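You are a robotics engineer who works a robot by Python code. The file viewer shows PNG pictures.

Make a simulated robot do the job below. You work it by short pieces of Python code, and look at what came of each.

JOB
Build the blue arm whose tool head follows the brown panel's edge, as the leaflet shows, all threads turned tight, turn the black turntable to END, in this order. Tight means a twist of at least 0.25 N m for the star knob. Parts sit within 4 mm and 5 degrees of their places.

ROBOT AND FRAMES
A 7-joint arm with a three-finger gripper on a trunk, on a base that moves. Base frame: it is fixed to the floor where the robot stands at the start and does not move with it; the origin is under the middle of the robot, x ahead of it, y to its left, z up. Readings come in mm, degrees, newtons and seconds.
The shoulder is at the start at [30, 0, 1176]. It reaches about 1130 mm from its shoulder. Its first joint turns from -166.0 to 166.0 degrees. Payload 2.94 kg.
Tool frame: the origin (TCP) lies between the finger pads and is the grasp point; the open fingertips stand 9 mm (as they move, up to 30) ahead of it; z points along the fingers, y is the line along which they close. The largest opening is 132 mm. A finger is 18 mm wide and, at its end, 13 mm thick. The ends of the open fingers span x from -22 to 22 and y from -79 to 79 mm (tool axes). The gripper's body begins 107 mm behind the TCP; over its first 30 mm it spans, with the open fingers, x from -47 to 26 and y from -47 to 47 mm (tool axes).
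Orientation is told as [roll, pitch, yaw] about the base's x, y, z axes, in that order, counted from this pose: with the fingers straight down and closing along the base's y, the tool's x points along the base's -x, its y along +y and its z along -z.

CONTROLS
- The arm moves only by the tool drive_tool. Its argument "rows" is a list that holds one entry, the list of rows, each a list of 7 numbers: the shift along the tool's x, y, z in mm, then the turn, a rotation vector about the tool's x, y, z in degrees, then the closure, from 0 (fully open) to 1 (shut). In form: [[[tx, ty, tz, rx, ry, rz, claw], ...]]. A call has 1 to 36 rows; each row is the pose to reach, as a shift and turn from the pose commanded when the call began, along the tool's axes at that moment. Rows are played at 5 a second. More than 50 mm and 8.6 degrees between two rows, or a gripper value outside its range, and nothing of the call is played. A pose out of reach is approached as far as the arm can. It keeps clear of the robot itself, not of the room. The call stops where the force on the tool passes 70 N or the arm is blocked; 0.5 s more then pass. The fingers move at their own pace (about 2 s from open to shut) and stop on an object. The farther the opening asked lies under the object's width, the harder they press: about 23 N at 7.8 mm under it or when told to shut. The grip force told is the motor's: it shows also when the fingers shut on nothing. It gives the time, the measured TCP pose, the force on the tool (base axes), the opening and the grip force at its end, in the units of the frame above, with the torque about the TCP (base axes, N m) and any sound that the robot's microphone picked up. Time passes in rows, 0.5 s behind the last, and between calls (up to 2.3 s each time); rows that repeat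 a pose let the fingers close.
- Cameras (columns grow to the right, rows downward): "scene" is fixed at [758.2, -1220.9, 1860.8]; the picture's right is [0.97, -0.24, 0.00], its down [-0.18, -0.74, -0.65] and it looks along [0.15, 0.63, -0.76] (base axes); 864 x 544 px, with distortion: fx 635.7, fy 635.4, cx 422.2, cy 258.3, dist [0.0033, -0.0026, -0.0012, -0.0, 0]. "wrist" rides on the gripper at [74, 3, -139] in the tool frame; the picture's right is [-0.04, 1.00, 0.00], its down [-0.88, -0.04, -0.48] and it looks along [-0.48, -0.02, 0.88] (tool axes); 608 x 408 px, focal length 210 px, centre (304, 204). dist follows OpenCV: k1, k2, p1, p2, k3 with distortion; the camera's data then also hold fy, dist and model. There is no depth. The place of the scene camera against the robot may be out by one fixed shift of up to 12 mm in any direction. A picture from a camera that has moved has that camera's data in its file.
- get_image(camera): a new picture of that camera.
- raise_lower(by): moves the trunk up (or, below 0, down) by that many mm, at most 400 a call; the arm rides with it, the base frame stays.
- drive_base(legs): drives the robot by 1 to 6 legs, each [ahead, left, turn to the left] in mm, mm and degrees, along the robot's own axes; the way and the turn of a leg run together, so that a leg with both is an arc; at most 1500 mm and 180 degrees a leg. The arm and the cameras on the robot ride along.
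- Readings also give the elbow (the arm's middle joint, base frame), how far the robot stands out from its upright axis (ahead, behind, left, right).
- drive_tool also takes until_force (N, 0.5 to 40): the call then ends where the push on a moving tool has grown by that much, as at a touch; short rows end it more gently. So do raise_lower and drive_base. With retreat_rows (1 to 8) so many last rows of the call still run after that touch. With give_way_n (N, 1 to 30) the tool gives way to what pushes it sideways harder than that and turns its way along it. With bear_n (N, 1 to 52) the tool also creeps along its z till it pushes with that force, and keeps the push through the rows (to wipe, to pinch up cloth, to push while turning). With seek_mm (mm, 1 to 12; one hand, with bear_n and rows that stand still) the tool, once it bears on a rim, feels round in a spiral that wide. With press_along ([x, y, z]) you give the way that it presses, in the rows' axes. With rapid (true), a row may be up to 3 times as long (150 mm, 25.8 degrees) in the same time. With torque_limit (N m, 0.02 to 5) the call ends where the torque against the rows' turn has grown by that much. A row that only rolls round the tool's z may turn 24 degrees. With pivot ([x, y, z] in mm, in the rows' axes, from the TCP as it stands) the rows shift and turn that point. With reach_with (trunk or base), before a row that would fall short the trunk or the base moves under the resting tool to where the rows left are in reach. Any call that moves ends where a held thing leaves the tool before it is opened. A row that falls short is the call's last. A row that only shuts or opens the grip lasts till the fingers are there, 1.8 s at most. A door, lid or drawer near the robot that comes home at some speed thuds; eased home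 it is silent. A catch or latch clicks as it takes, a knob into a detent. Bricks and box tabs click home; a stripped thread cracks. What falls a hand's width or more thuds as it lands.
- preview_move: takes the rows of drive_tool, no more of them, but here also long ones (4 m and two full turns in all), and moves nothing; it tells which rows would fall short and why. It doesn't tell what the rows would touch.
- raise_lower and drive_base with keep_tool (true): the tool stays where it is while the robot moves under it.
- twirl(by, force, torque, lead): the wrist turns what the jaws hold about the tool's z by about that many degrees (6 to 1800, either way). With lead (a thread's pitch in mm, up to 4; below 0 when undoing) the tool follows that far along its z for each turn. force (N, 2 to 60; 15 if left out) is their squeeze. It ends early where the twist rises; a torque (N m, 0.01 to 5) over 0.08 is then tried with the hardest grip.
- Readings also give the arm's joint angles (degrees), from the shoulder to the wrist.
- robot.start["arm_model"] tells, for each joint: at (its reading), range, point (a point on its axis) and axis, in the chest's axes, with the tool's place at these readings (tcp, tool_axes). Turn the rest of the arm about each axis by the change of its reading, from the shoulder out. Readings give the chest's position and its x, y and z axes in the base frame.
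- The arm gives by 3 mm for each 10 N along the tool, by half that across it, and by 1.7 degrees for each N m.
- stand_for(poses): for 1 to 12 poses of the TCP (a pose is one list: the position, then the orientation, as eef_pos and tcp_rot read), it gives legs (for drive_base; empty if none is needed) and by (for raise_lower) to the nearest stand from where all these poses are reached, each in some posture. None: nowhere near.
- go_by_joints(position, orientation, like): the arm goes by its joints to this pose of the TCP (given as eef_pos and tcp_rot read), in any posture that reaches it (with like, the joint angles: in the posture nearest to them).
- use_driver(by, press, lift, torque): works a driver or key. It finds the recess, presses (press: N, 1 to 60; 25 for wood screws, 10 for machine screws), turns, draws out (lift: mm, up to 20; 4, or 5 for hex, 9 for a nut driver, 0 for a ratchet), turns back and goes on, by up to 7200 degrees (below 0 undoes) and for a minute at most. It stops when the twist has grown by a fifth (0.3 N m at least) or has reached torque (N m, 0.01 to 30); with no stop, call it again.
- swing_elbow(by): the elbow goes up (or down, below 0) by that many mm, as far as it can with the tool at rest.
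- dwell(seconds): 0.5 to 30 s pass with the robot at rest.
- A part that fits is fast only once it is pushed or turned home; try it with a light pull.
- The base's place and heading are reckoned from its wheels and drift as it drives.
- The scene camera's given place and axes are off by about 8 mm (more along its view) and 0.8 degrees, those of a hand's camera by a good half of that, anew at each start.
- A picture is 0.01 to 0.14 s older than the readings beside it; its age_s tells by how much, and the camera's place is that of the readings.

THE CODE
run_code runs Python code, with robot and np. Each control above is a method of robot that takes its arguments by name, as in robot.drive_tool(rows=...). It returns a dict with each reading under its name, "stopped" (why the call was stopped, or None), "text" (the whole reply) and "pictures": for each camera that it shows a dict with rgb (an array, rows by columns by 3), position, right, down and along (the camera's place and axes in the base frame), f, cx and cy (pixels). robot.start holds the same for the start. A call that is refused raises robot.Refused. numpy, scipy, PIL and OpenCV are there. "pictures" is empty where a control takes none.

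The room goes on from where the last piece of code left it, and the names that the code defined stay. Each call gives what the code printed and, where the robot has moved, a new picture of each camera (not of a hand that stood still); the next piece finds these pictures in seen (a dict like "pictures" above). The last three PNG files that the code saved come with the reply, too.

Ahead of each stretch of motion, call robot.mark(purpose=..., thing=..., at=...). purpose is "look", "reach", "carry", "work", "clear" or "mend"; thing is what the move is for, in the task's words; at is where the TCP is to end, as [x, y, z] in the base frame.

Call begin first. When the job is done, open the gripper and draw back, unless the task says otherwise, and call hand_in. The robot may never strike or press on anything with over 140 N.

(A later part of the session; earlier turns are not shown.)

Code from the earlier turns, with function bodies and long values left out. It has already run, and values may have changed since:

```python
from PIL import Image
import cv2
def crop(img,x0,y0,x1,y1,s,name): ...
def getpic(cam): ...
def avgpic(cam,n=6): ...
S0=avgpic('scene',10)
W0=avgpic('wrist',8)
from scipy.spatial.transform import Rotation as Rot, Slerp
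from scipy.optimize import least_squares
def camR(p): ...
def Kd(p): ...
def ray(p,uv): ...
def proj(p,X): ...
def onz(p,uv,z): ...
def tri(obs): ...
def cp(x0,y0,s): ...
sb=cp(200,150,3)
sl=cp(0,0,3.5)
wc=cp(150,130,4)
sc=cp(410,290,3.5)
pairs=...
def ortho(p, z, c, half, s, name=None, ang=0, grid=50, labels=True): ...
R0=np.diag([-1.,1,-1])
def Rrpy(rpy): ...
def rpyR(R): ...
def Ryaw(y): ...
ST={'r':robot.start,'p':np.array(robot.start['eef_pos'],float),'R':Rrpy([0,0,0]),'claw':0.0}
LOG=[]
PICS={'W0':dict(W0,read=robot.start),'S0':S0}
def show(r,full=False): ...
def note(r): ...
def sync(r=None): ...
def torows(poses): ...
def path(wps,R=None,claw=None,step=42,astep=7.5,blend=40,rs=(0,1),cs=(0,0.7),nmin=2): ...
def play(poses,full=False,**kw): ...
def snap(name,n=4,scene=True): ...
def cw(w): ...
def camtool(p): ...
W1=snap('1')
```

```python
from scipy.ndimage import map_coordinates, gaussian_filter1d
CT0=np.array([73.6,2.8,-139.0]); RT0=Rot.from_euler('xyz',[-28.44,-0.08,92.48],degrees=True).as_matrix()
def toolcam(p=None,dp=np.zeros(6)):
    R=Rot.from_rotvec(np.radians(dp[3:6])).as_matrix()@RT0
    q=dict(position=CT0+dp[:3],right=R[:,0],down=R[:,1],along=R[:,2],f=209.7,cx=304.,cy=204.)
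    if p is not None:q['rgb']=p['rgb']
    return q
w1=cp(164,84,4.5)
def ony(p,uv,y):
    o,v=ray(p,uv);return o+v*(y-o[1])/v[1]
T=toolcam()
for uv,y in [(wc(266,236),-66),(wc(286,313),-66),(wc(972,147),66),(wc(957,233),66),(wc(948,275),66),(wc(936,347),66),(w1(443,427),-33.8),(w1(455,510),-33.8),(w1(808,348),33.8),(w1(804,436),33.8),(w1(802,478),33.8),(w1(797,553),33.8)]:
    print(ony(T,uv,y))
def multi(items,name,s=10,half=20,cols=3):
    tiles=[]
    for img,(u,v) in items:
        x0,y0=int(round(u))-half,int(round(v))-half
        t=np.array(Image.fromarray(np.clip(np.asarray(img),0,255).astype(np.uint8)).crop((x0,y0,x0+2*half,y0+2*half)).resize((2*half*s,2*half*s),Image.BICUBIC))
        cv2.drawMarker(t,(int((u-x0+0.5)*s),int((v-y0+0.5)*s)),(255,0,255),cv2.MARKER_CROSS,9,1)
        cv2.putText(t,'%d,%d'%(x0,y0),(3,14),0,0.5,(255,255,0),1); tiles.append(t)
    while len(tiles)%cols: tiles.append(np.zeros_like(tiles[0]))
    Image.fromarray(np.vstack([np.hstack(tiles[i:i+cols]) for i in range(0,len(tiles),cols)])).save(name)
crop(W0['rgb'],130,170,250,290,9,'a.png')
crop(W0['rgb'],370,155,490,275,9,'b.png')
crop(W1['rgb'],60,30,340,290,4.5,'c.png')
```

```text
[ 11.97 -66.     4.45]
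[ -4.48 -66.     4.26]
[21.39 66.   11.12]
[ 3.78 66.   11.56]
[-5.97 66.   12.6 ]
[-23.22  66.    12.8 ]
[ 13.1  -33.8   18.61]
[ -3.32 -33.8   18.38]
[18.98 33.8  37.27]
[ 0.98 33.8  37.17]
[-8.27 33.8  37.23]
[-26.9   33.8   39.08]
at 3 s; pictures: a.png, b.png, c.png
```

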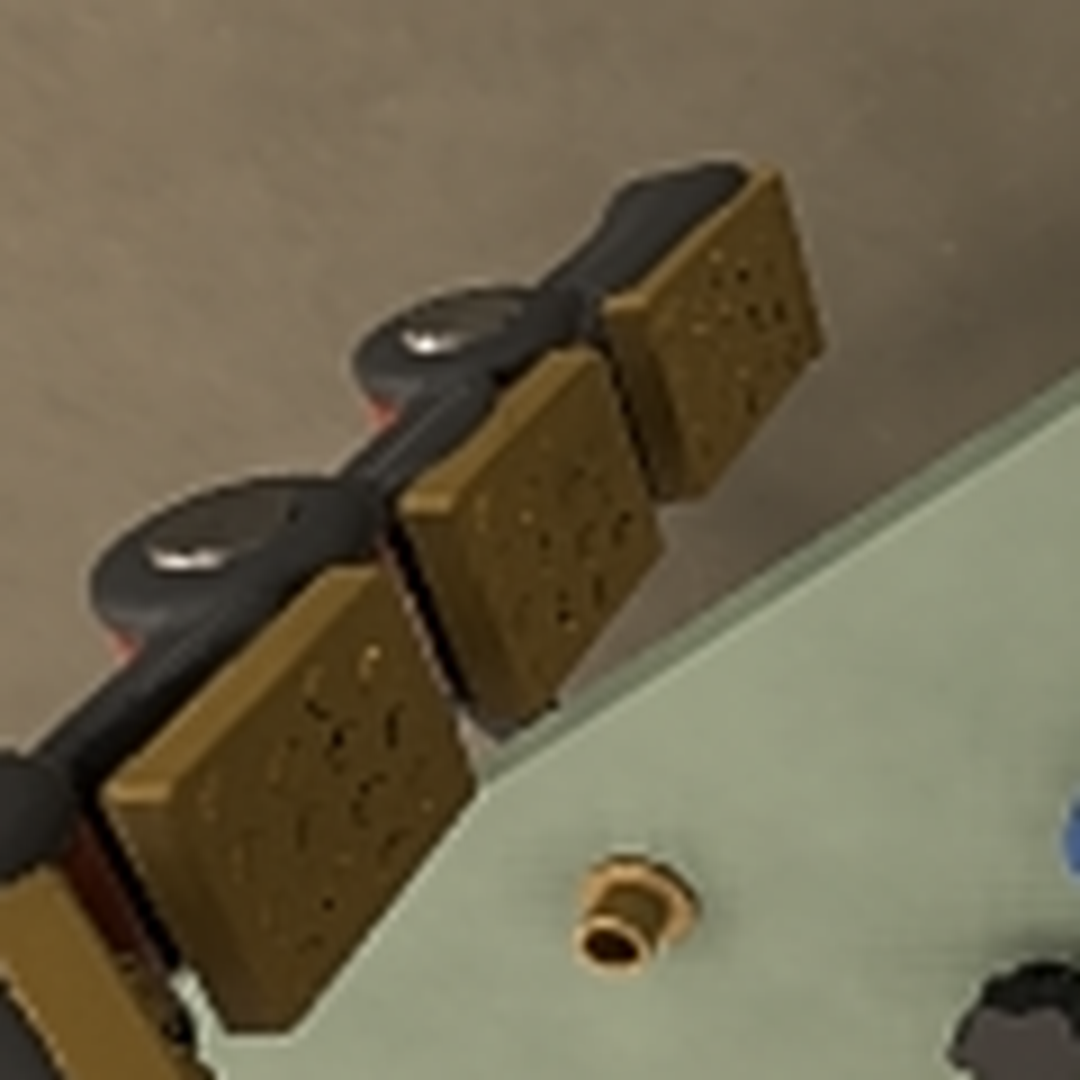

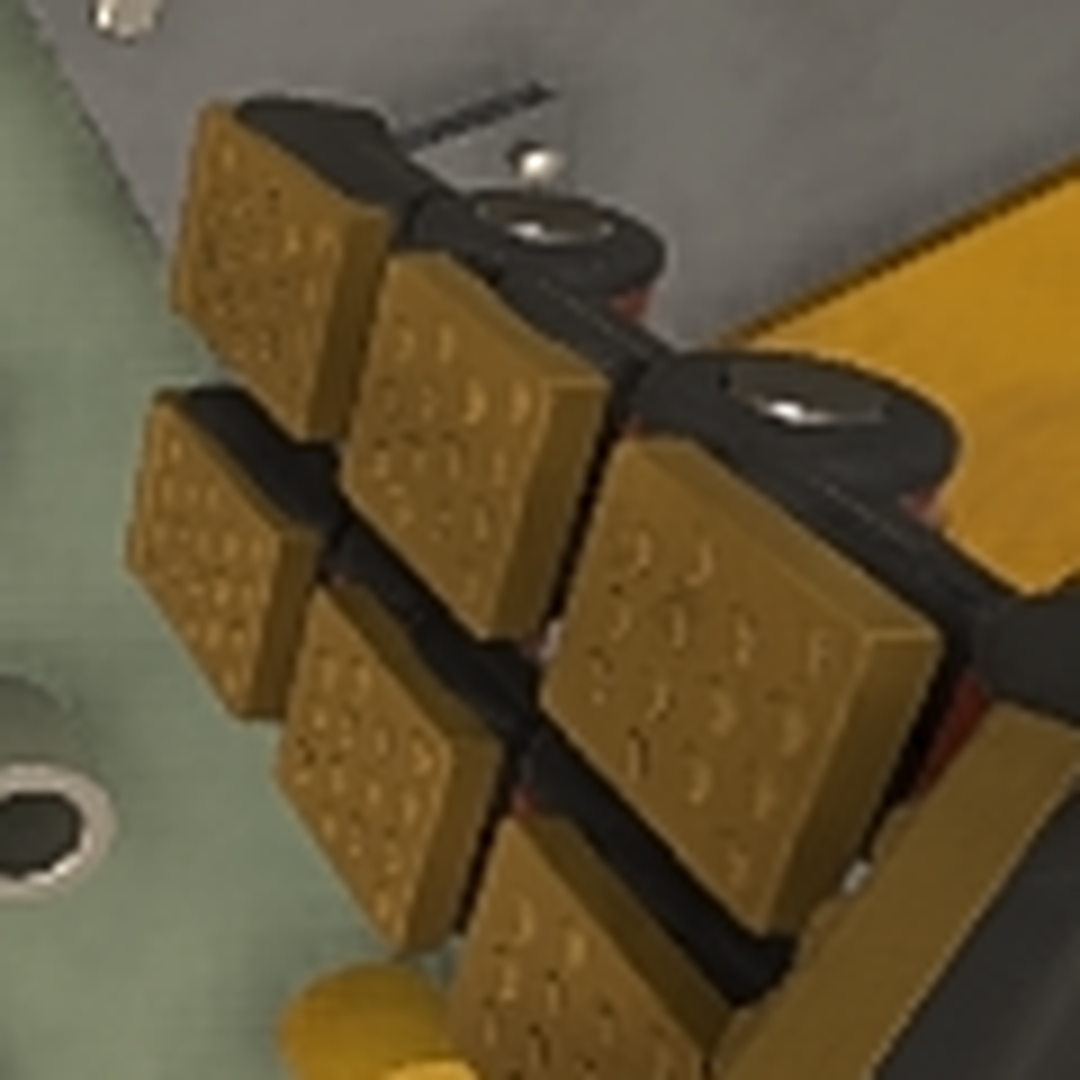

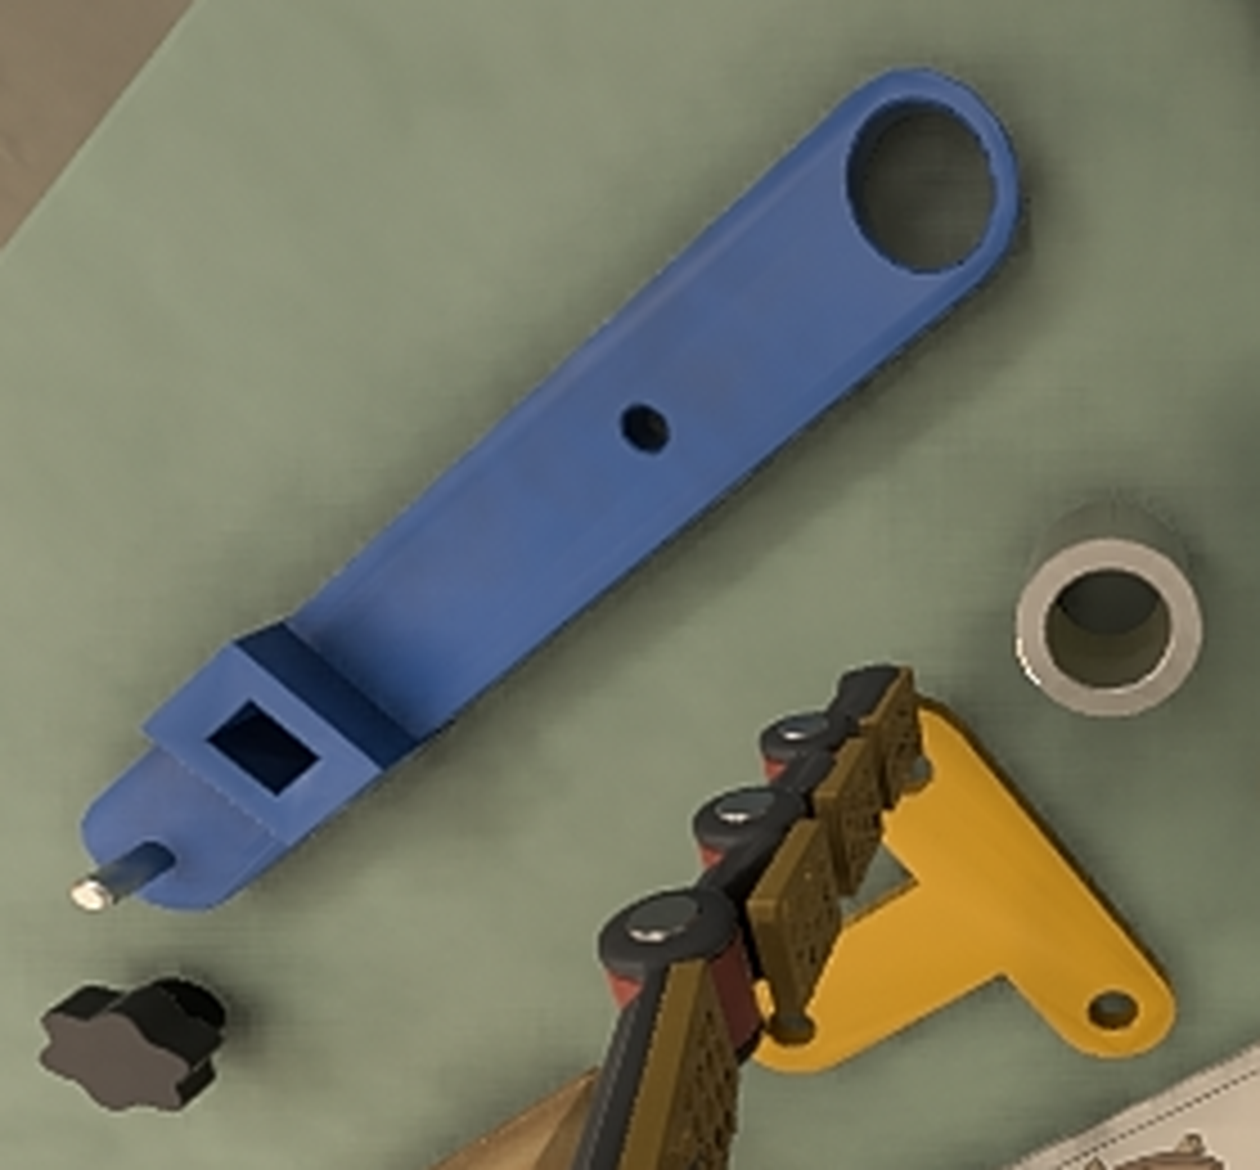

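```python
fl=cp(130,170,9); fr=cp(370,155,9)
FOBS=[] # side, finger centre sign, edge sign, level, uv
for lv,(a,b) in enumerate([((778,170),(824,352)),((642,303),(700,498)),((595,352),(662,545)),((448,506),(528,725)),((380,570),(478,795)),((163,798),(290,1031))]):
    FOBS+= [(-1,0,1,lv,fl(*a)),(-1,0,-1,lv,fl(*b))]
for lv,(a,b) in enumerate([((207,104),(171,303)),((352,213),(305,440)),((392,255),(340,488)),((551,382),(482,640)),((622,440),(540,700)),((868,637),(760,930))]):
    FOBS+= [(1,1,1,lv,fr(*a)),(1,1,-1,lv,fr(*b))]
for lv,(a,b) in enumerate([((155,400),(125,562)),((281,537),(243,718)),((316,591),(275,772)),((453,748),(402,950))]):
    FOBS+= [(1,-1,1,lv,fr(*a)),(1,-1,-1,lv,fr(*b))]
def fres(dp,g):
    T=toolcam(dp=dp); c,h,y=g[0],g[1],g[2]; z=g[3:9]
    X=[[fc*c+e*h,s*y,z[lv]] for s,fc,e,lv,uv in FOBS]
    r=(proj(T,X)-np.array([o[4] for o in FOBS])).ravel()/0.4
    return np.r_[r,(z[0]-8.7)/0.6,(y-66.2)/0.4,(c-13.2)/0.5]
g0=np.array([13,9,66,9,-10,-14,-32,-36,-55.])
s=least_squares(lambda x:np.r_[fres(x[:6],x[6:]),x[:3]/3,x[3:6]/0.35],np.r_[np.zeros(6),g0])
print(s.x, np.sqrt(np.mean(s.fun[:64]**2))*0.4); print(np.sqrt(np.diag(np.linalg.inv(s.jac.T@s.jac))))
DP=s.x[:6].copy(); G=s.x[6:].copy(); DS=np.zeros(6)
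def toolpose(p):
    R=camR(p)@RT0.T; return np.array(p['position'])-R@CT0,R
def mk(p,pos,R):
    q=dict(p); q.update(position=pos,right=R[:,0],down=R[:,1],along=R[:,2]); return q
def cal(p,dp=None,ds=None,e=None):
    if 'dist' in p:
        ds=DS if ds is None else ds
        return mk(p,np.array(p['position'])+ds[:3],Rot.from_rotvec(np.radians(ds[3:])).as_matrix()@camR(p))
    dp=DP if dp is None else dp
    t,R=toolpose(p)
    if e is not None: t=t+e[:3]; R=Rot.from_rotvec(np.radians(e[3:])).as_matrix()@R
    return mk(p,t+R@(CT0+dp[:3]),R@Rot.from_rotvec(np.radians(dp[3:6])).as_matrix()@RT0)
def samp(img,uv):
    return np.stack([map_coordinates(img[...,k],[uv[...,1],uv[...,0]],order=3,mode='nearest') for k in range(3)],-1)
def edges(p,uv,nv,rng=2.0,thr=6):
    ts=np.arange(-rng-0.5,rng+0.501,0.1)
    v=samp(np.asarray(p['rgb'],float),uv[:,None,:]+ts[None,:,None]*nv[:,None,:])
    g=np.linalg.norm(gaussian_filter1d(v,4,axis=1,order=1,mode='nearest'),axis=2)*10
    k=g[:,5:-5].argmax(1)+5; ok=(g[np.arange(len(k)),k]>thr)&(k>5)&(k<len(ts)-6)
    return (uv+ts[k][:,None]*nv)[ok]
def rays(p,uv):
    K,d=Kd(p); x=cv2.undistortPoints(np.array(uv,float).reshape(-1,1,2),K,d)[:,0]
    return np.c_[x,np.ones(len(x))]@camR(p).T
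def onzs(p,uv,z):
    v=rays(p,uv);o=np.array(p['position']);return o+v*((z-o[2])/v[:,2])[:,None]
def circ(c,r,a): return np.array(c,float)+r*np.c_[np.cos(a),np.sin(a),0*a]
def fitcirc(p,c,r,arcs=((0,360),),rng=2.5,fixr=False,thr=6,n=60):
    a=np.radians(np.concatenate([np.linspace(x,y,max(5,int(n*(y-x)/360)),endpoint=False) for x,y in arcs])); c=np.array(c,float)
    for rg in (rng,min(rng,1.5),1.0):
        uv=proj(p,circ(c,r,a)); t=proj(p,circ(c,r,a+0.01))-uv; nv=np.c_[t[:,1],-t[:,0]]; nv/=np.linalg.norm(nv,axis=1)[:,None]
        E=edges(p,uv,nv,rg,thr); X=onzs(p,E,c[2])
        s=least_squares(lambda x:np.hypot(X[:,0]-x[0],X[:,1]-x[1])-(r if fixr else x[2]),[c[0],c[1],r],loss='soft_l1',f_scale=0.15)
        c[:2]=s.x[:2]; r=r if fixr else s.x[2]
    return c,r,np.median(np.abs(s.fun)),E
def overlay(p,box,s,name,curves=(),pts=(),gamma=1.0):
    x0,y0,x1,y1=[int(b) for b in box]
    src=(255*(np.clip(np.asarray(p['rgb'],float),0,255)/255)**gamma).astype(np.uint8)
    im=np.array(Image.fromarray(src).crop((x0,y0,x1,y1)).resize((int((x1-x0)*s),int((y1-y0)*s)),Image.BICUBIC))
    cols=[(255,0,255),(0,255,255),(255,255,0),(0,255,0),(255,80,0)]
    for i,X in enumerate(curves):
        uv=(proj(p,X)-[x0,y0]+0.5)*s
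        cv2.polylines(im,[np.round(uv*16).astype(np.int32)],False,cols[i%5],1,cv2.LINE_AA,4)
    for i,E in enumerate(pts):
        for q in (np.atleast_2d(E)-[x0,y0]+0.5)*s: cv2.circle(im,(int(q[0]),int(q[1])),2,cols[i%5],-1)
    if name: Image.fromarray(im).save(name)
    return im
AA=np.linspace(0,2*np.pi,73)
for nm in ['W0','W1']:
    p=cal(PICS[nm]); print(nm,toolpose(PICS[nm])[0],rpyR(toolpose(PICS[nm])[1]))
w1c=cp(60,30,4.5)
for k,uv in {'bigHole':w1c(921,184),'smallhole':w1c(645,428),'sq':w1c(263,747),'pin':w1c(89,896),'spacer':w1c(1108,628),'knob':w1c(113,1058),'T2':w1c(1113,1010)}.items():
    print(k,*tri([(cal(PICS['W0']),pairs[k][1]),(cal(W1),uv)]),*tri([(S0,pairs[k][0]),(cal(W1),uv)]))
```

```text
[ -4.79   1.12  -0.46   0.01   1.2   -0.52  12.68   8.42  66.33   8.72 -16.77 -23.64 -43.27 -50.13 -69.12] 0.464904885878667
[0.45 0.35 1.05 0.11 0.12 0.08 0.1  0.07 0.38 0.59 0.66 0.67 0.7  0.72 0.76]
W0 [ 421.15 -228.76 1128.47] [-0.01  0.1   0.04]
W1 [671.   -82.95 961.59] [ 0.22 -0.   -0.14]
bigHole [ 576.55 -114.86  856.69] [3.13 3.13] [ 577.23 -116.94  860.92] [1.45 1.45]
smallhole [ 624.1  -188.3   857.63] [2.58 2.58] [ 624.11 -189.13  860.95] [1.46 1.46]
sq [ 697.01 -302.28  873.29] [2.79 2.79] [ 697.2  -303.13  875.4 ] [1.52 1.52]
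pin [ 737.13 -364.8   878.83] [3.45 3.45] [ 738.63 -367.34  880.  ] [1.46 1.46]
spacer [672.56 -77.85 876.56] [2.5 2.5] [670.7  -80.02 885.02] [0.8 0.8]
knob [ 805.47 -404.99  866.68] [4.31 4.31] [ 809.71 -408.41  867.97] [0.21 0.21]
T2 [814.65 -81.11 849.09] [3.24 3.24] [814.88 -82.25 854.03] [0.57 0.57]
at 3 s; pictures: none, as the robot has not moved
```

```python
OBS={}  # (pic,name)->(uv,sigma)
def addc(pic,name,uv,z,r,arcs=((0,360),),sig=0.25,rng=2.0,pr=True,thr=6):
    p=cal(PICS[pic]); c=onz(p,uv,z)
    c,rr,e,E=fitcirc(p,c,r,arcs,rng=rng,thr=thr)
    OBS[(pic,name)]=(proj(p,c)[0],sig)
    if pr: print(pic,name,c,'r %.2f e %.2f n %d'%(rr,e,len(E)),'shift',proj(p,c)[0]-np.array(uv))
    return c,rr
DP=np.zeros(6)
uv1={'bigHole':w1c(921,184),'smallhole':w1c(645,428),'sq':w1c(263,747),'pin':w1c(89,896),'spacer':w1c(1108,628),'knob':w1c(113,1058),'T2':w1c(1113,1010)}
geo={'bigHole':(863,15),'smallhole':(863,5),'spacer':(887,14.5),'T1':(858,7),'T2':(858,7),'T3':(858,7),'weight':(890,5)}
for k,(a,b) in pairs.items():
    if k in('plc',): continue
    for pic,uv in (('S0',a),('W0',b),('W1',uv1.get(k))):
        if uv is None: continue
        if k in geo and not (k=='bigHole' and pic!='W1'): addc(pic,k,uv,*geo[k],rng=1.5)
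        else: OBS[(pic,k)]=(np.array(uv),0.6)
def fres(dp,g):
    T=toolcam(dp=dp); c,y=g[0],g[2]; z=g[3:9]; h=np.array([g[1],g[9],g[10]]); dy=np.array([0,g[11],g[12]])
    X=[[fc*c+e*h[lv//2],s*(y+dy[lv//2]+g[13]*(z[0]-z[lv])/100),z[lv]] for s,fc,e,lv,uv in FOBS]
    r=(proj(T,X)-np.array([o[4] for o in FOBS])).ravel()/0.7
    return np.r_[r,(z[0]-8.7)/0.6,(y-66.2)/0.4,(c-13.2)/0.5,g[11:13]/0.5,g[13]/1.0]
g0=np.array([13,9,66,9,-16,-23,-43,-50,-69.,9,9,0,0,0])
ZPRI={}; DRIFT={}
def bundle(pr=True,sp=0.45,sr=0.08):
    global DP,DS,PT,G,EP
    names=sorted({n for p,n in OBS}); names=[n for n in names if sum(1 for p,m in OBS if m==n)>=2]
    wp=sorted({p for p,n in OBS if p[0]=='W' and n in names})
    X0=np.array([tri([(cal(PICS[p]),OBS[(p,m)][0]) for p,m in OBS if m==n])[0] for n in names])
    by={p:[(names.index(n),)+OBS[(q,n)] for q,n in OBS if q==p and n in names] for p in {p for p,n in OBS if n in names}}
    ng=len(g0)
    def un(x): return x[:6],x[6:12],x[12:12+ng],x[12+ng:12+ng+6*len(wp)].reshape(-1,6),x[12+ng+6*len(wp):].reshape(-1,3)
    def f(x,det=False):
        dp,ds,g,e,X=un(x); out=[fres(dp,g),dp[:3]/3,dp[3:]/0.4,ds[:3]/10,ds[3:]/0.6,(e/([sp]*3+[sr]*3)).ravel()]
        for p,l in by.items():
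            q=cal(PICS[p],dp,ds,e[wp.index(p)] if p in wp else None)
            d=(proj(q,X[[i for i,_,_ in l]])-np.array([u for _,u,_ in l]))
            if det: print(p,{names[i]:tuple(np.round(dd,1).tolist()) for (i,_,_),dd in zip(l,d)})
            out.append((d/np.array([s for _,_,s in l])[:,None]).ravel())
        return np.concatenate(out)
    s=least_squares(f,np.r_[DP,DS,g0,np.zeros(6*len(wp)),X0.ravel()],loss='soft_l1',f_scale=2)
    DP,DS,G,e,X=[a.copy() for a in un(s.x)]; PT=dict(zip(names,X)); EP=dict(zip(wp,e))
    sd=np.sqrt(np.diag(np.linalg.inv(s.jac.T@s.jac)))
    print('DP',DP,sd[:6]);print('DS',DS,sd[6:12]);print('G',G,'frms',np.sqrt(np.mean(s.fun[:64]**2))*0.7)
    if pr:
        f(s.x,True); print(EP)
        for n,x,d in zip(names,X,un(sd)[4]): print(n,x,d)
bundle()
```

```text
W1 bigHole [ 579.71 -117.29  863.  ] r 15.94 e 0.10 n 60 shift [0.1  1.12]
S0 smallhole [ 623.12 -192.54  863.  ] r 4.49 e 0.23 n 60 shift [0.11 0.32]
W0 smallhole [ 625.98 -190.44  863.  ] r 4.79 e 0.02 n 60 shift [-0.09  0.07]
W1 smallhole [ 624.79 -189.34  863.  ] r 5.43 e 0.11 n 60 shift [0.06 0.25]
S0 spacer [669.52 -83.36 887.  ] r 14.31 e 0.24 n 60 shift [-0.27  0.19]
W0 spacer [673.26 -81.7  887.  ] r 14.46 e 0.28 n 60 shift [-0.09  0.49]
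W1 spacer [671.61 -81.57 887.  ] r 14.93 e 0.12 n 60 shift [-0.03  0.67]
S0 weight [779.74  38.07 890.  ] r 4.81 e 0.03 n 60 shift [0.01 0.39]
W0 weight [781.7   40.91 890.  ] r 5.15 e 0.24 n 60 shift [0.05 0.1 ]
S0 T1 [ 720.26 -145.67  858.  ] r 8.19 e 0.03 n 60 shift [0.13 0.01]
W0 T1 [ 721.99 -143.92  858.  ] r 8.12 e 0.21 n 60 shift [0.3  0.23]
S0 T2 [814.63 -87.32 858.  ] r 8.12 e 0.23 n 60 shift [-0.1   0.37]
W0 T2 [816.83 -85.22 858.  ] r 8.41 e 0.36 n 60 shift [0.06 0.23]
W1 T2 [814.98 -85.5  858.  ] r 8.43 e 0.15 n 60 shift [0.05 0.22]
S0 T3 [ 818.01 -197.55  858.  ] r 7.96 e 0.18 n 60 shift [-0.    0.22]
W0 T3 [ 818.62 -196.06  858.  ] r 7.99 e 0.30 n 60 shift [0.19 0.33]
DP [-1.71  2.19  0.49  0.27  0.13 -0.27] [0.63 0.4  1.11 0.12 0.17 0.09]
DS [-2.95  5.15 -6.12  0.06 -0.   -0.33] [6.48 4.96 8.25 0.29 0.3  0.19]
G [ 12.91   8.69  66.3    8.66 -15.96 -22.65 -41.89 -48.55 -67.46   8.6    8.6   -0.01  -0.01   2.58] frms 0.3588677796744062
S0 {'bigHole': (0.3, 0.1), 'smallhole': (0.0, -0.0), 'sq': (0.2, -0.0), 'pin': (0.2, -0.2), 'spacer': (-0.0, -0.0), 'weight': (0.0, -0.0), 'knob': (-0.3, 0.1), 'T1': (-0.0, 0.1), 'T2': (-0.0, -0.0), 'T3': (-0.0, 0.0), 'br1': (-0.1, 0.1), 'br2': (-0.0, 0.0), 'bolt': (0.0, -0.1)}
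W1 {'bigHole': (0.1, -0.1), 'smallhole': (-0.1, 0.1), 'sq': (-0.1, 0.0), 'pin': (0.0, -0.2), 'spacer': (-0.0, 0.1), 'knob': (0.3, -0.2), 'T2': (0.1, 0.0)}
W0 {'bigHole': (-0.7, 0.9), 'smallhole': (0.1, -0.2), 'sq': (0.2, -0.2), 'pin': (-0.3, 0.1), 'spacer': (0.1, -0.1), 'weight': (-0.0, -0.0), 'knob': (-0.5, 0.8), 'T1': (0.0, 0.1), 'T2': (-0.1, -0.0), 'T3': (0.0, 0.0), 'br1': (0.1, 0.2), 'br2': (0.1, 0.1), 'bolt': (-0.0, -0.1)}
{'W0': array([ 0.  , -0.12,  0.03, -0.05, -0.02, -0.01]), 'W1': array([ 0.  ,  0.11, -0.02,  0.03,  0.01,  0.  ])}
T1 [ 723.64 -141.96  855.23] [1.15 1.   2.04]
T2 [818.25 -83.19 854.63] [1.48 0.82 2.14]
T3 [ 820.95 -193.89  854.98] [1.43 1.11 2.18]
bigHole [ 580.88 -116.31  861.32] [0.81 0.61 2.19]
bolt [465.35 -75.88 860.4 ] [1.24 1.75 3.2 ]
br1 [ 767.71 -526.85  865.81] [1.81 1.9  2.49]
br2 [ 895.71 -622.34  865.92] [2.26 2.3  2.78]
knob [ 810.25 -409.81  871.33] [1.54 1.72 1.97]
pin [ 739.87 -367.93  882.43] [1.28 1.52 1.81]
smallhole [ 626.72 -188.89  861.09] [0.82 0.74 1.68]
spacer [673.43 -79.93 884.76] [0.91 0.58 1.92]
sq [ 698.97 -303.52  876.97] [1.14 1.3  1.79]
weight [784.22  44.71 884.65] [1.57 1.35 2.36]
at 3 s; pictures: none, as the robot has not moved
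```

```python
def C(n): return cal(PICS[n],e=EP.get(n))
def syncp(n):
    t,R=toolpose(PICS[n]); ST['p'],ST['R']=t.copy(),R.copy(); print('at',t,rpyR(R))
p=cal(W1)
c,r_,e,E=fitcirc(p,[673.4,-80,884.8],21.5); print(c,r_,e)
c2,r2,e,E=fitcirc(p,[673.4,-80,884.8],15); print(c2,r2,e)
T=toolcam(dp=DP)
for uv,y in [(w1(443,427),-33.8),(w1(808,348),33.8),(w1(797,553),33.8)]: print(ony(T,uv,y))
syncp('W1')
tg=np.array([c[0],c[1],888.])
ps=path([tg],R=Ryaw(0),step=22)
r=play(ps+[(tg,Ryaw(0),cw(30))],full=True)
W2=snap('2'); print(camtool(W2),toolpose(W2)[0], r['pictures'].keys())
crop(W2['rgb'],224,124,384,264,7,'a.png')
crop(PICS['S2']['rgb'],220,120,320,220,9,'b.png')
```

```text
[673.67 -79.86 884.8 ] 22.053065801694984 0.10964312743414695
[673.37 -80.05 884.8 ] 15.0206795010781 0.13099871412965047
[  8.75 -33.8   26.45]
[20.69 33.8  28.65]
[-22.09  33.8   29.31]
at [671.   -82.95 961.59] [ 0.22 -0.   -0.14]
time: 6.0
eef_pos: [672.0, -79.9, 888.1]
tcp_rot: [-0.4, 0.0, 0.2]
ft_force: [0.1, -0.8, -1.0]
wrist_torque: [0.0, -0.01, 0.0]
grip_width: 43.5
gripper_force: 23.0
joint angles: [7.0, 32.8, 26.7, 78.9, -0.6, 41.1, -6.9]
elbow: [362.4, -40.8, 1440.9]
joints allow a turn about the tool's z of: [180.0, -160.0]
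trunk travel left (down, up): [-240.0, 300.0]
robot x, y, heading: [-0.9, 2.0, 0.3]
stands out: [728.0, 288.0, 275.0, 270.0]
chest position: [6.6, 0.7, 1174.9]
chest axes: [[1.0, 0.0, -0.0058], [0.0, 1.0, -0.0003], [0.0058, 0.0003, 1.0]]
(array([  73.88,    4.18, -139.53]), array([-28.57,  -0.09,  92.43])) [672.03 -78.47 888.79] dict_keys([])
at 6 s; pictures: scene, wrist, a.png, b.png
```

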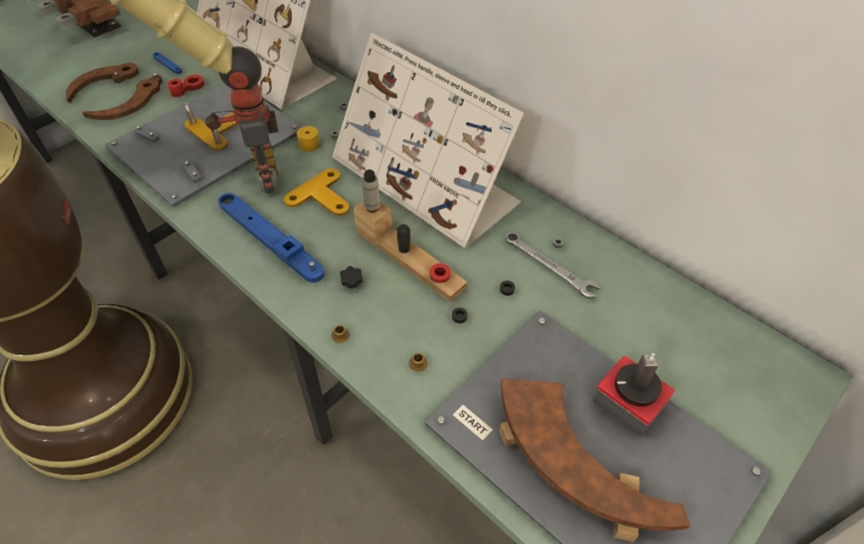

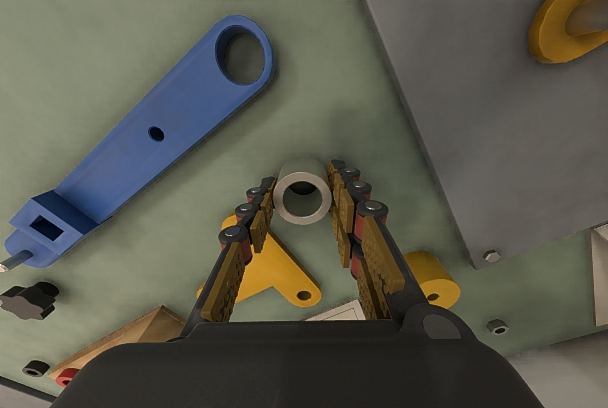

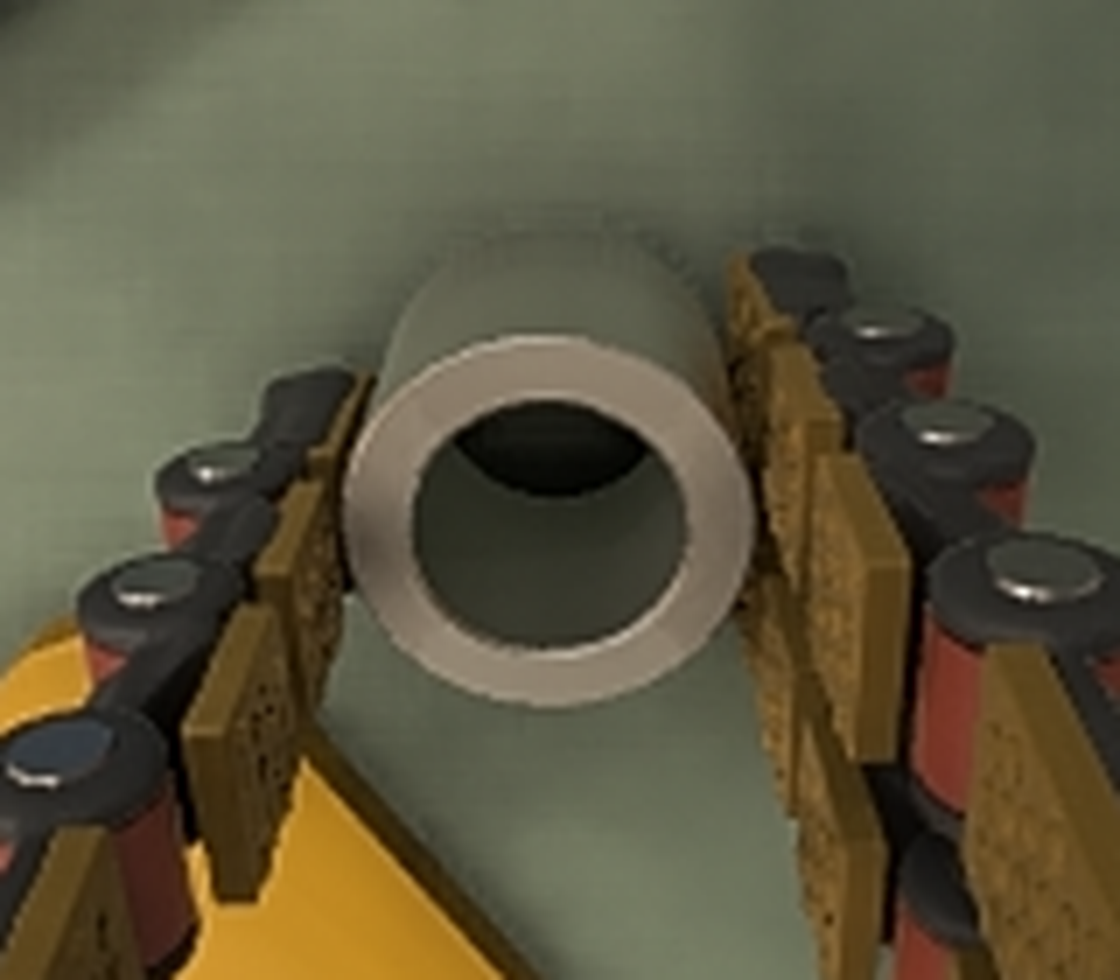

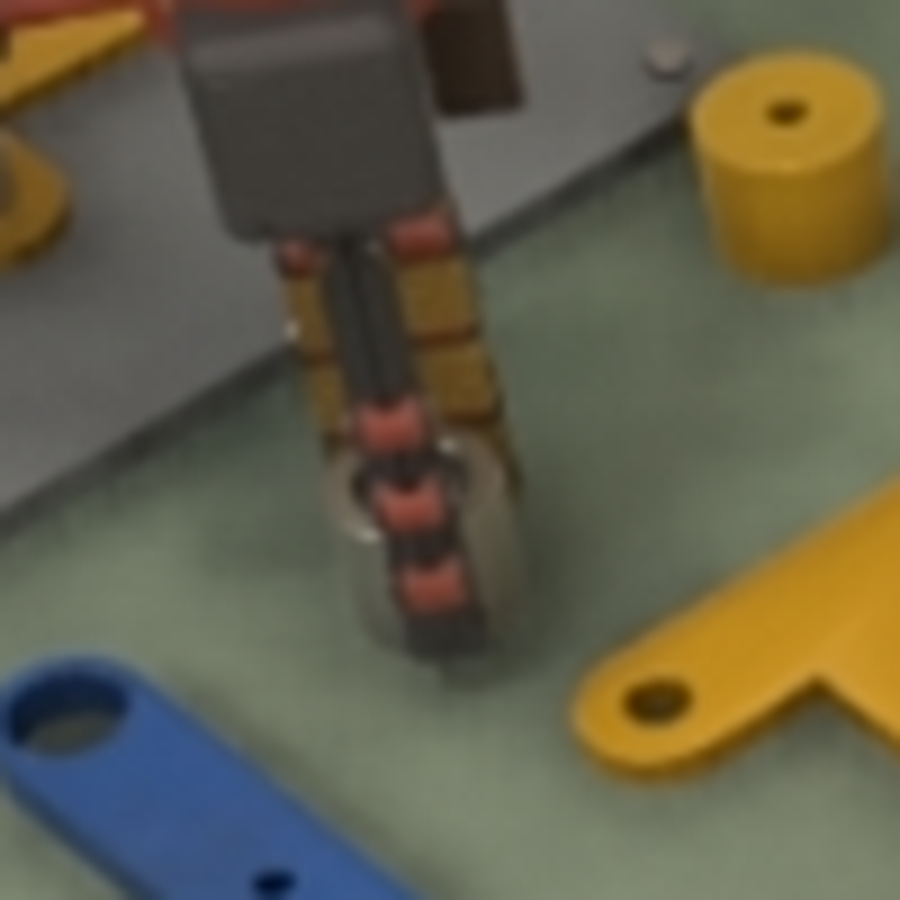

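```python
for k in ['bigHole','smallhole','T2','weight']:
    addc('W2',k,proj(cal(W2),PT[k])[0],PT[k][2],{'bigHole':16,'smallhole':5.3,'T2':8.3,'weight':5.3}[k],rng=2.5)
bundle(sp=0.6,sr=0.18)
S=cal(S0)
def vert(p,uv,xy):
    o,v=ray(p,uv); t=((np.array(xy[:2])-o[:2])@v[:2])/(v[:2]@v[:2]); X=o+t*v; return X,np.linalg.norm(X[:2]-xy[:2])
a=onz(S,sc(640,383),856);b=onz(S,sc(810,508),856);print(a,b,vert(S,sc(657,343),a),vert(S,sc(835,466),b))
zl=vert(S,sc(835,466),b)[0][2]
cs=np.array([onz(S,sc(*u),zl) for u in [(657,343),(835,466),(927,351),(751,230)]]);print(cs,cs.mean(0))
for u in [(800,326),(842,246),(851,225)]: print(vert(S,sc(*u),cs.mean(0)))
print('trunk',[vert(S,u,np.array([0,0.])) for u in [(60,172),(74,205),(82,240),(79,270),(97,305),(191,365)]])
print('head',tri([(S,sb(516,176)),(cal(PICS['W0']),wc(561,757))]), vert(S,sb(508,66),np.array([885,-283.])))
p=C('W2'); 
for rr in (22,15):
    c,r_,e,E=fitcirc(p,[673,-79.5,885],rr); print(c,r_,e)
print(proj(S,[[488,-715,0],[488,-1000,0],[776,-715,0]]))
```

```text
W2 bigHole [ 578.93 -116.34  861.32] r 16.36 e 0.06 n 58 shift [-0.59 -3.59]
W2 smallhole [ 625.15 -189.3   861.09] r 5.26 e 0.08 n 59 shift [-1.27 -2.09]
W2 T2 [820.   -83.06 854.63] r 8.63 e 0.14 n 60 shift [0.16 0.96]
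W2 weight [786.26  48.02 884.65] r 5.38 e 0.15 n 59 shift [2.83 1.33]
DP [-1.97  1.8   0.32  0.16  0.24 -0.36] [0.69 0.45 1.12 0.14 0.2  0.11]
DS [ -2.16   7.14 -12.24   0.26   0.01  -0.21] [6.54 5.16 8.52 0.29 0.3  0.19]
G [ 12.89   8.69  66.32   8.65 -16.05 -22.76 -42.04 -48.72 -67.64   8.59   8.59  -0.01  -0.02   2.38] frms 0.3601892819733407
W2 {'bigHole': (0.0, 0.1), 'smallhole': (-0.0, 0.0), 'T2': (0.0, -0.1), 'weight': (-0.1, -0.0)}
S0 {'bigHole': (0.4, 0.0), 'smallhole': (0.1, -0.0), 'sq': (0.2, -0.0), 'pin': (0.2, -0.2), 'spacer': (-0.0, -0.0), 'weight': (-0.0, -0.1), 'knob': (-0.4, 0.1), 'T1': (-0.0, 0.1), 'T2': (-0.1, 0.0), 'T3': (0.0, -0.0), 'br1': (-0.1, 0.1), 'br2': (-0.0, 0.0), 'bolt': (0.1, -0.1)}
W1 {'bigHole': (-0.0, -0.2), 'smallhole': (-0.0, -0.0), 'sq': (-0.1, 0.0), 'pin': (0.0, -0.1), 'spacer': (-0.0, 0.0), 'knob': (0.2, -0.0), 'T2': (0.1, 0.2)}
W0 {'bigHole': (-0.7, 1.0), 'smallhole': (0.1, -0.2), 'sq': (0.2, -0.3), 'pin': (-0.2, -0.0), 'spacer': (0.0, -0.1), 'weight': (0.1, 0.0), 'knob': (-0.4, 0.6), 'T1': (0.0, 0.1), 'T2': (-0.2, -0.0), 'T3': (-0.0, -0.0), 'br1': (0.1, 0.2), 'br2': (0.0, 0.1), 'bolt': (-0.0, -0.1)}
{'W0': array([ 0.04, -0.01,  0.12, -0.03, -0.13, -0.01]), 'W1': array([-0.75,  0.12,  0.58,  0.1 ,  0.03, -0.  ]), 'W2': array([ 0.71, -0.14, -0.7 , -0.08,  0.11,  0.03])}
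T1 [ 721.98 -141.15  857.36] [1.15 0.92 1.81]
T2 [815.8  -82.66 857.07] [1.43 0.71 1.83]
T3 [ 818.98 -192.7   856.98] [1.45 1.01 1.94]
bigHole [ 580.03 -115.91  863.84] [0.8  0.58 1.98]
bolt [464.65 -75.82 862.7 ] [1.24 1.75 3.1 ]
br1 [ 766.72 -524.52  866.83] [1.91 1.83 2.47]
br2 [ 894.3 -619.4  866.8] [2.39 2.21 2.77]
knob [ 808.72 -407.56  872.05] [1.65 1.6  1.99]
pin [ 738.64 -366.04  883.34] [1.37 1.41 1.81]
smallhole [ 625.68 -187.97  862.84] [0.83 0.67 1.5 ]
spacer [671.92 -79.68 887.06] [0.9  0.53 1.65]
sq [ 697.8  -301.97  878.2 ] [1.2  1.21 1.75]
weight [781.88  44.9  887.32] [1.55 1.15 1.9 ]
[1168.89 -767.62  856.  ] [1220.12 -848.29  856.  ] (array([1168.98, -767.7 ,  895.85]), np.float64(0.12843868679184328)) (array([1220.18, -848.36,  899.9 ]), np.float64(0.09231017051803139))
[[1167.23 -769.6   899.9 ]
 [1220.18 -848.36  899.9 ]
 [1290.31 -804.76  899.9 ]
 [1238.7  -722.38  899.9 ]] [1229.1  -786.27  899.9 ]
(array([1228.74, -785.87,  917.62]), np.float64(0.5449761715644564))
(array([1229.04, -786.21,  989.22]), np.float64(0.0928799471136973))
(array([1228.62, -785.74, 1006.14]), np.float64(0.7242904604809497))
trunk [(array([201.51,  85.98, 848.92]), np.float64(219.0877522140007)), (array([191.96,  83.47, 745.39]), np.float64(209.3198772581044)), (array([167.25,  76.33, 631.44]), np.float64(183.85052698708165)), (array([125.16,  61.9 , 538.81]), np.float64(139.631133765271)), (array([115.88,  58.31, 389.5 ]), np.float64(129.72234882400784)), (array([256.62,  97.72, -55.55]), np.float64(274.60225798066335))]
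head (array([ 878.2 , -282.23,  921.27]), array([0.84, 0.84])) (array([ 879.56, -282.28, 1022.15]), np.float64(5.4923611697007795))
[673.22 -79.13 885.  ] 22.34444402980006 0.13681510897104232
[673.06 -79.02 885.  ] 15.109840492867887 0.11152225875357047
[[278.78 594.77]
 [290.71 724.18]
 [385.78 566.49]]
at 6 s; pictures: none, as the robot has not moved
```

```python
# go back to the pure commanded chain (readings are noisy)
Rm=toolpose(PICS['W1'])[1]; tm=toolpose(PICS['W1'])[0]
ST['p']=np.array([670,-82,960.])+Ryaw(0)@Rm.T@(tg-tm); ST['R']=Ryaw(0)@Rm.T@Ryaw(0); print(ST['p'],rpyR(ST['R']))
robot.mark(purpose='carry',thing='grey spacer',at=[1229,-786,960])
r=play(path([[672.7,-79.2,1100]],R=Ryaw(0)))
W3=snap('3')
r=note(robot.drive_base(legs=[[467,-710,0]])); show(r,True)
W4=snap('4')
print(toolpose(W3)[0],toolpose(W4)[0],rpyR(toolpose(W3)[1]),rpyR(toolpose(W4)[1]))
crop(W4['rgb'],0,0,608,408,2.3,'a.png')
crop(W3['rgb'],0,0,608,408,2.3,'b.png')
```

```text
[672.66 -79.19 886.39] [-0.22  0.    0.14]
time: 7.8
eef_pos: [673.7, -79.9, 1097.2]
tcp_rot: [0.2, 0.0, -0.2]
ft_force: [0.1, 0.7, 1.7]
wrist_torque: [-0.01, -0.03, -0.01]
grip_width: 29.8
gripper_force: 0.1
joint angles: [7.2, 21.7, 18.3, 78.4, 0.2, 61.4, -7.1]
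elbow: [286.4, -30.7, 1529.8]
joints allow a turn about the tool's z of: [180.0, -160.0]
trunk travel left (down, up): [-240.0, 300.0]
robot x, y, heading: [-0.9, 2.0, 0.3]
stands out: [725.0, 288.0, 275.0, 270.0]
chest position: [5.7, 1.1, 1174.7]
chest axes: [[1.0, 0.0, -0.0049], [0.0, 1.0, -0.0003], [0.0049, 0.0003, 1.0]]
heard: thud
stopped in row 8: the held thing left the tool; the commanded pose is now the measured one
time: 12.5
eef_pos: [1137.5, -766.5, 1097.3]
tcp_rot: [0.1, 0.0, 1.0]
ft_force: [-0.3, 1.4, 0.1]
wrist_torque: [0.01, -0.01, 0.03]
grip_width: 29.8
gripper_force: 0.1
joint angles: [7.2, 21.6, 18.3, 78.4, 0.2, 61.5, -7.1]
elbow: [752.5, -725.0, 1526.7]
trunk travel left (down, up): [-240.0, 300.0]
robot x, y, heading: [468.7, -702.0, 1.3]
stands out: [725.0, 290.0, 276.0, 270.0]
chest position: [470.8, -699.9, 1175.2]
chest axes: [[0.9998, 0.0209, -0.005], [-0.0209, 0.9998, -0.0008], [0.005, 0.0009, 1.0]]
[ 673.37  -79.61 1097.32] [1138.73 -767.2  1098.39] [ 0.15  0.13 -0.21] [0.17 0.08 1.  ]
at 13 s; pictures: scene, wrist, a.png, b.png
```

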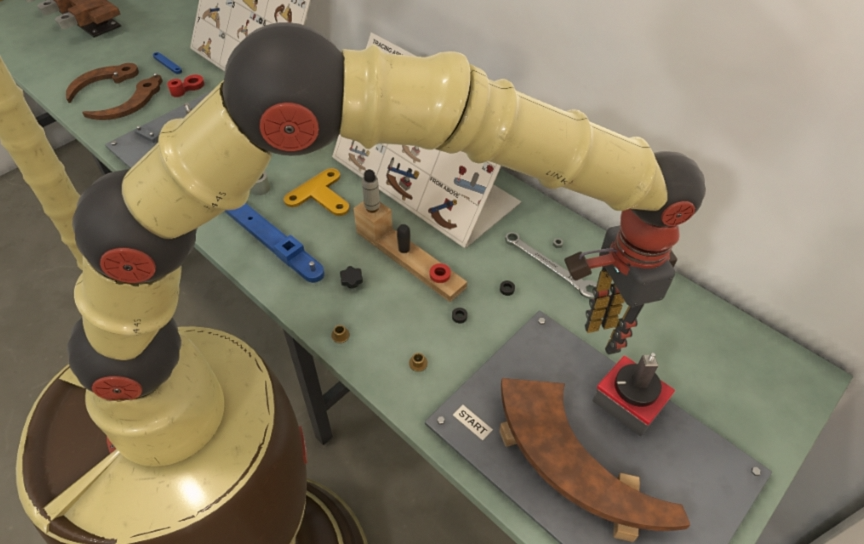

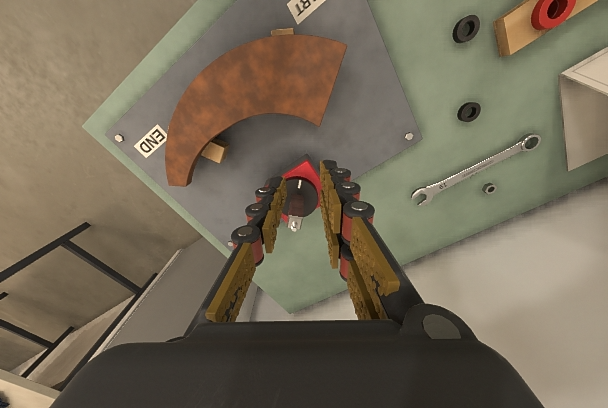

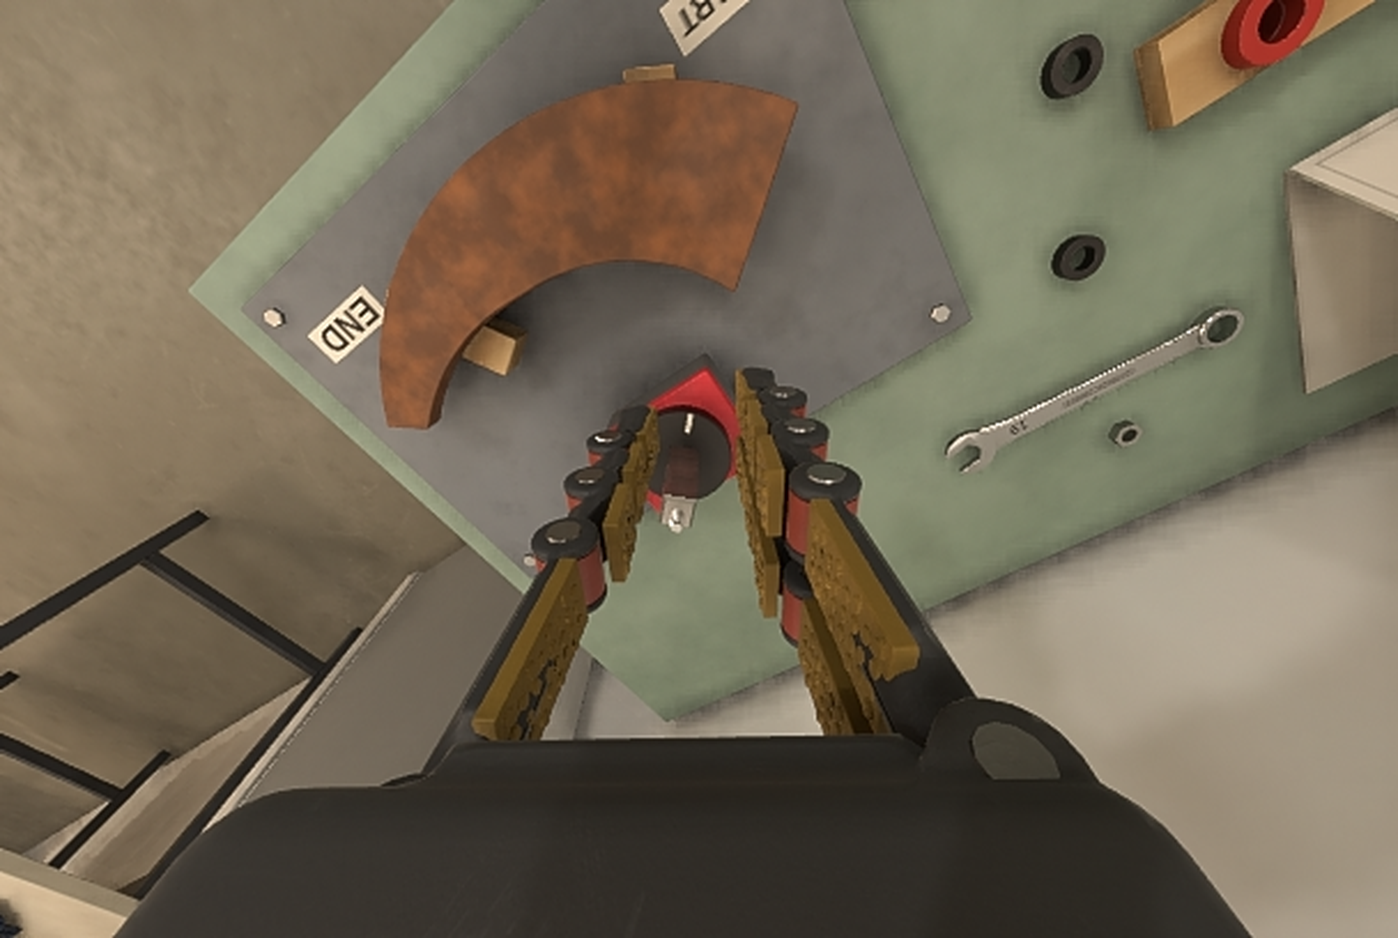

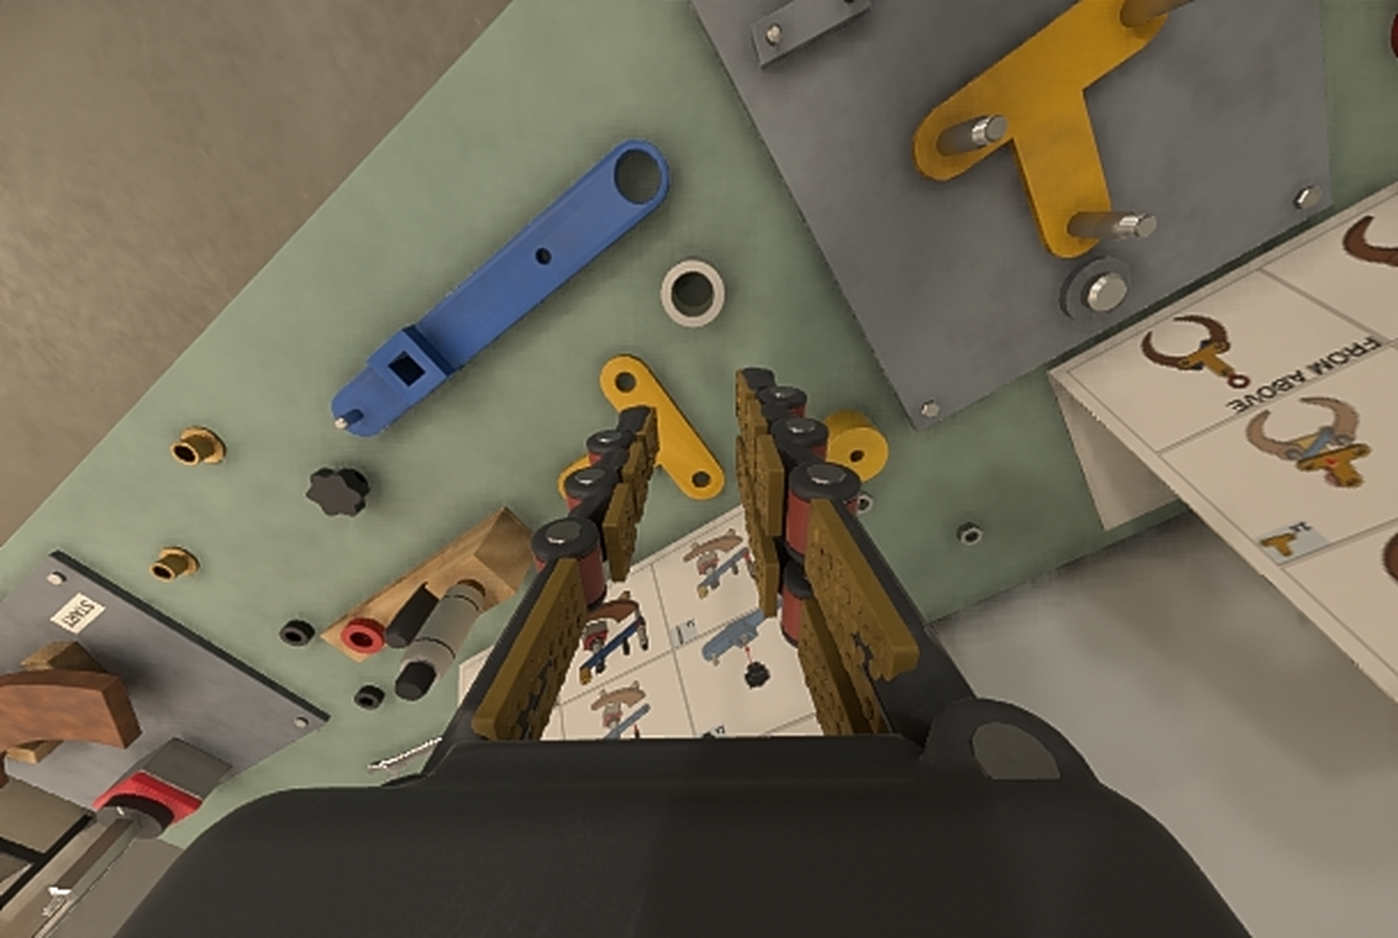

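```python
def onx(p,uv,x):
    o,v=ray(p,uv);return o+v*(x-o[0])/v[0]
T=toolcam(dp=DP); w2=cp(224,124,7)
for u in [(372,375),(327,455),(320,483),(290,573),(262,608),(216,735)]: print('thumb',onx(T,w2(*u),8.65))
for u in [(728,257),(765,325),(775,345),(808,420),(820,457),(868,565)]: print('fing',onx(T,w2(*u),21.5))
p=cal(W3); c=onz(p,(692/2.3-.5,293/2.3-.5),887); print(fitcirc(p,c,22)[:3],fitcirc(p,c,15)[:3])
crop(W3['rgb'],224,124,384,284,7,'a.png')
crop(PICS['S3']['rgb'],190,20,340,220,6,'b.png')
crop(PICS['S4']['rgb'],560,240,700,440,6,'c.png')
```

```text
thumb [  8.65 -21.67  28.63]
thumb [  8.65 -23.67   5.02]
thumb [  8.65 -23.35  -2.06]
thumb [  8.65 -23.18 -21.39]
thumb [  8.65 -24.56 -27.69]
thumb [  8.65 -24.48 -46.96]
fing [21.5  21.22 29.33]
fing [21.5  22.71  5.08]
fing [21.5  23.   -0.93]
fing [ 21.5   23.52 -20.09]
fing [ 21.5   23.39 -27.96]
fing [ 21.5   23.98 -46.77]
(array([651.42, -82.81, 887.  ]), np.float64(21.670531655682105), np.float64(0.1451916462979721)) (array([651.44, -82.95, 887.  ]), np.float64(14.85730012759172), np.float64(0.1254894510621245))
at 13 s; pictures: a.png, b.png, c.png
```

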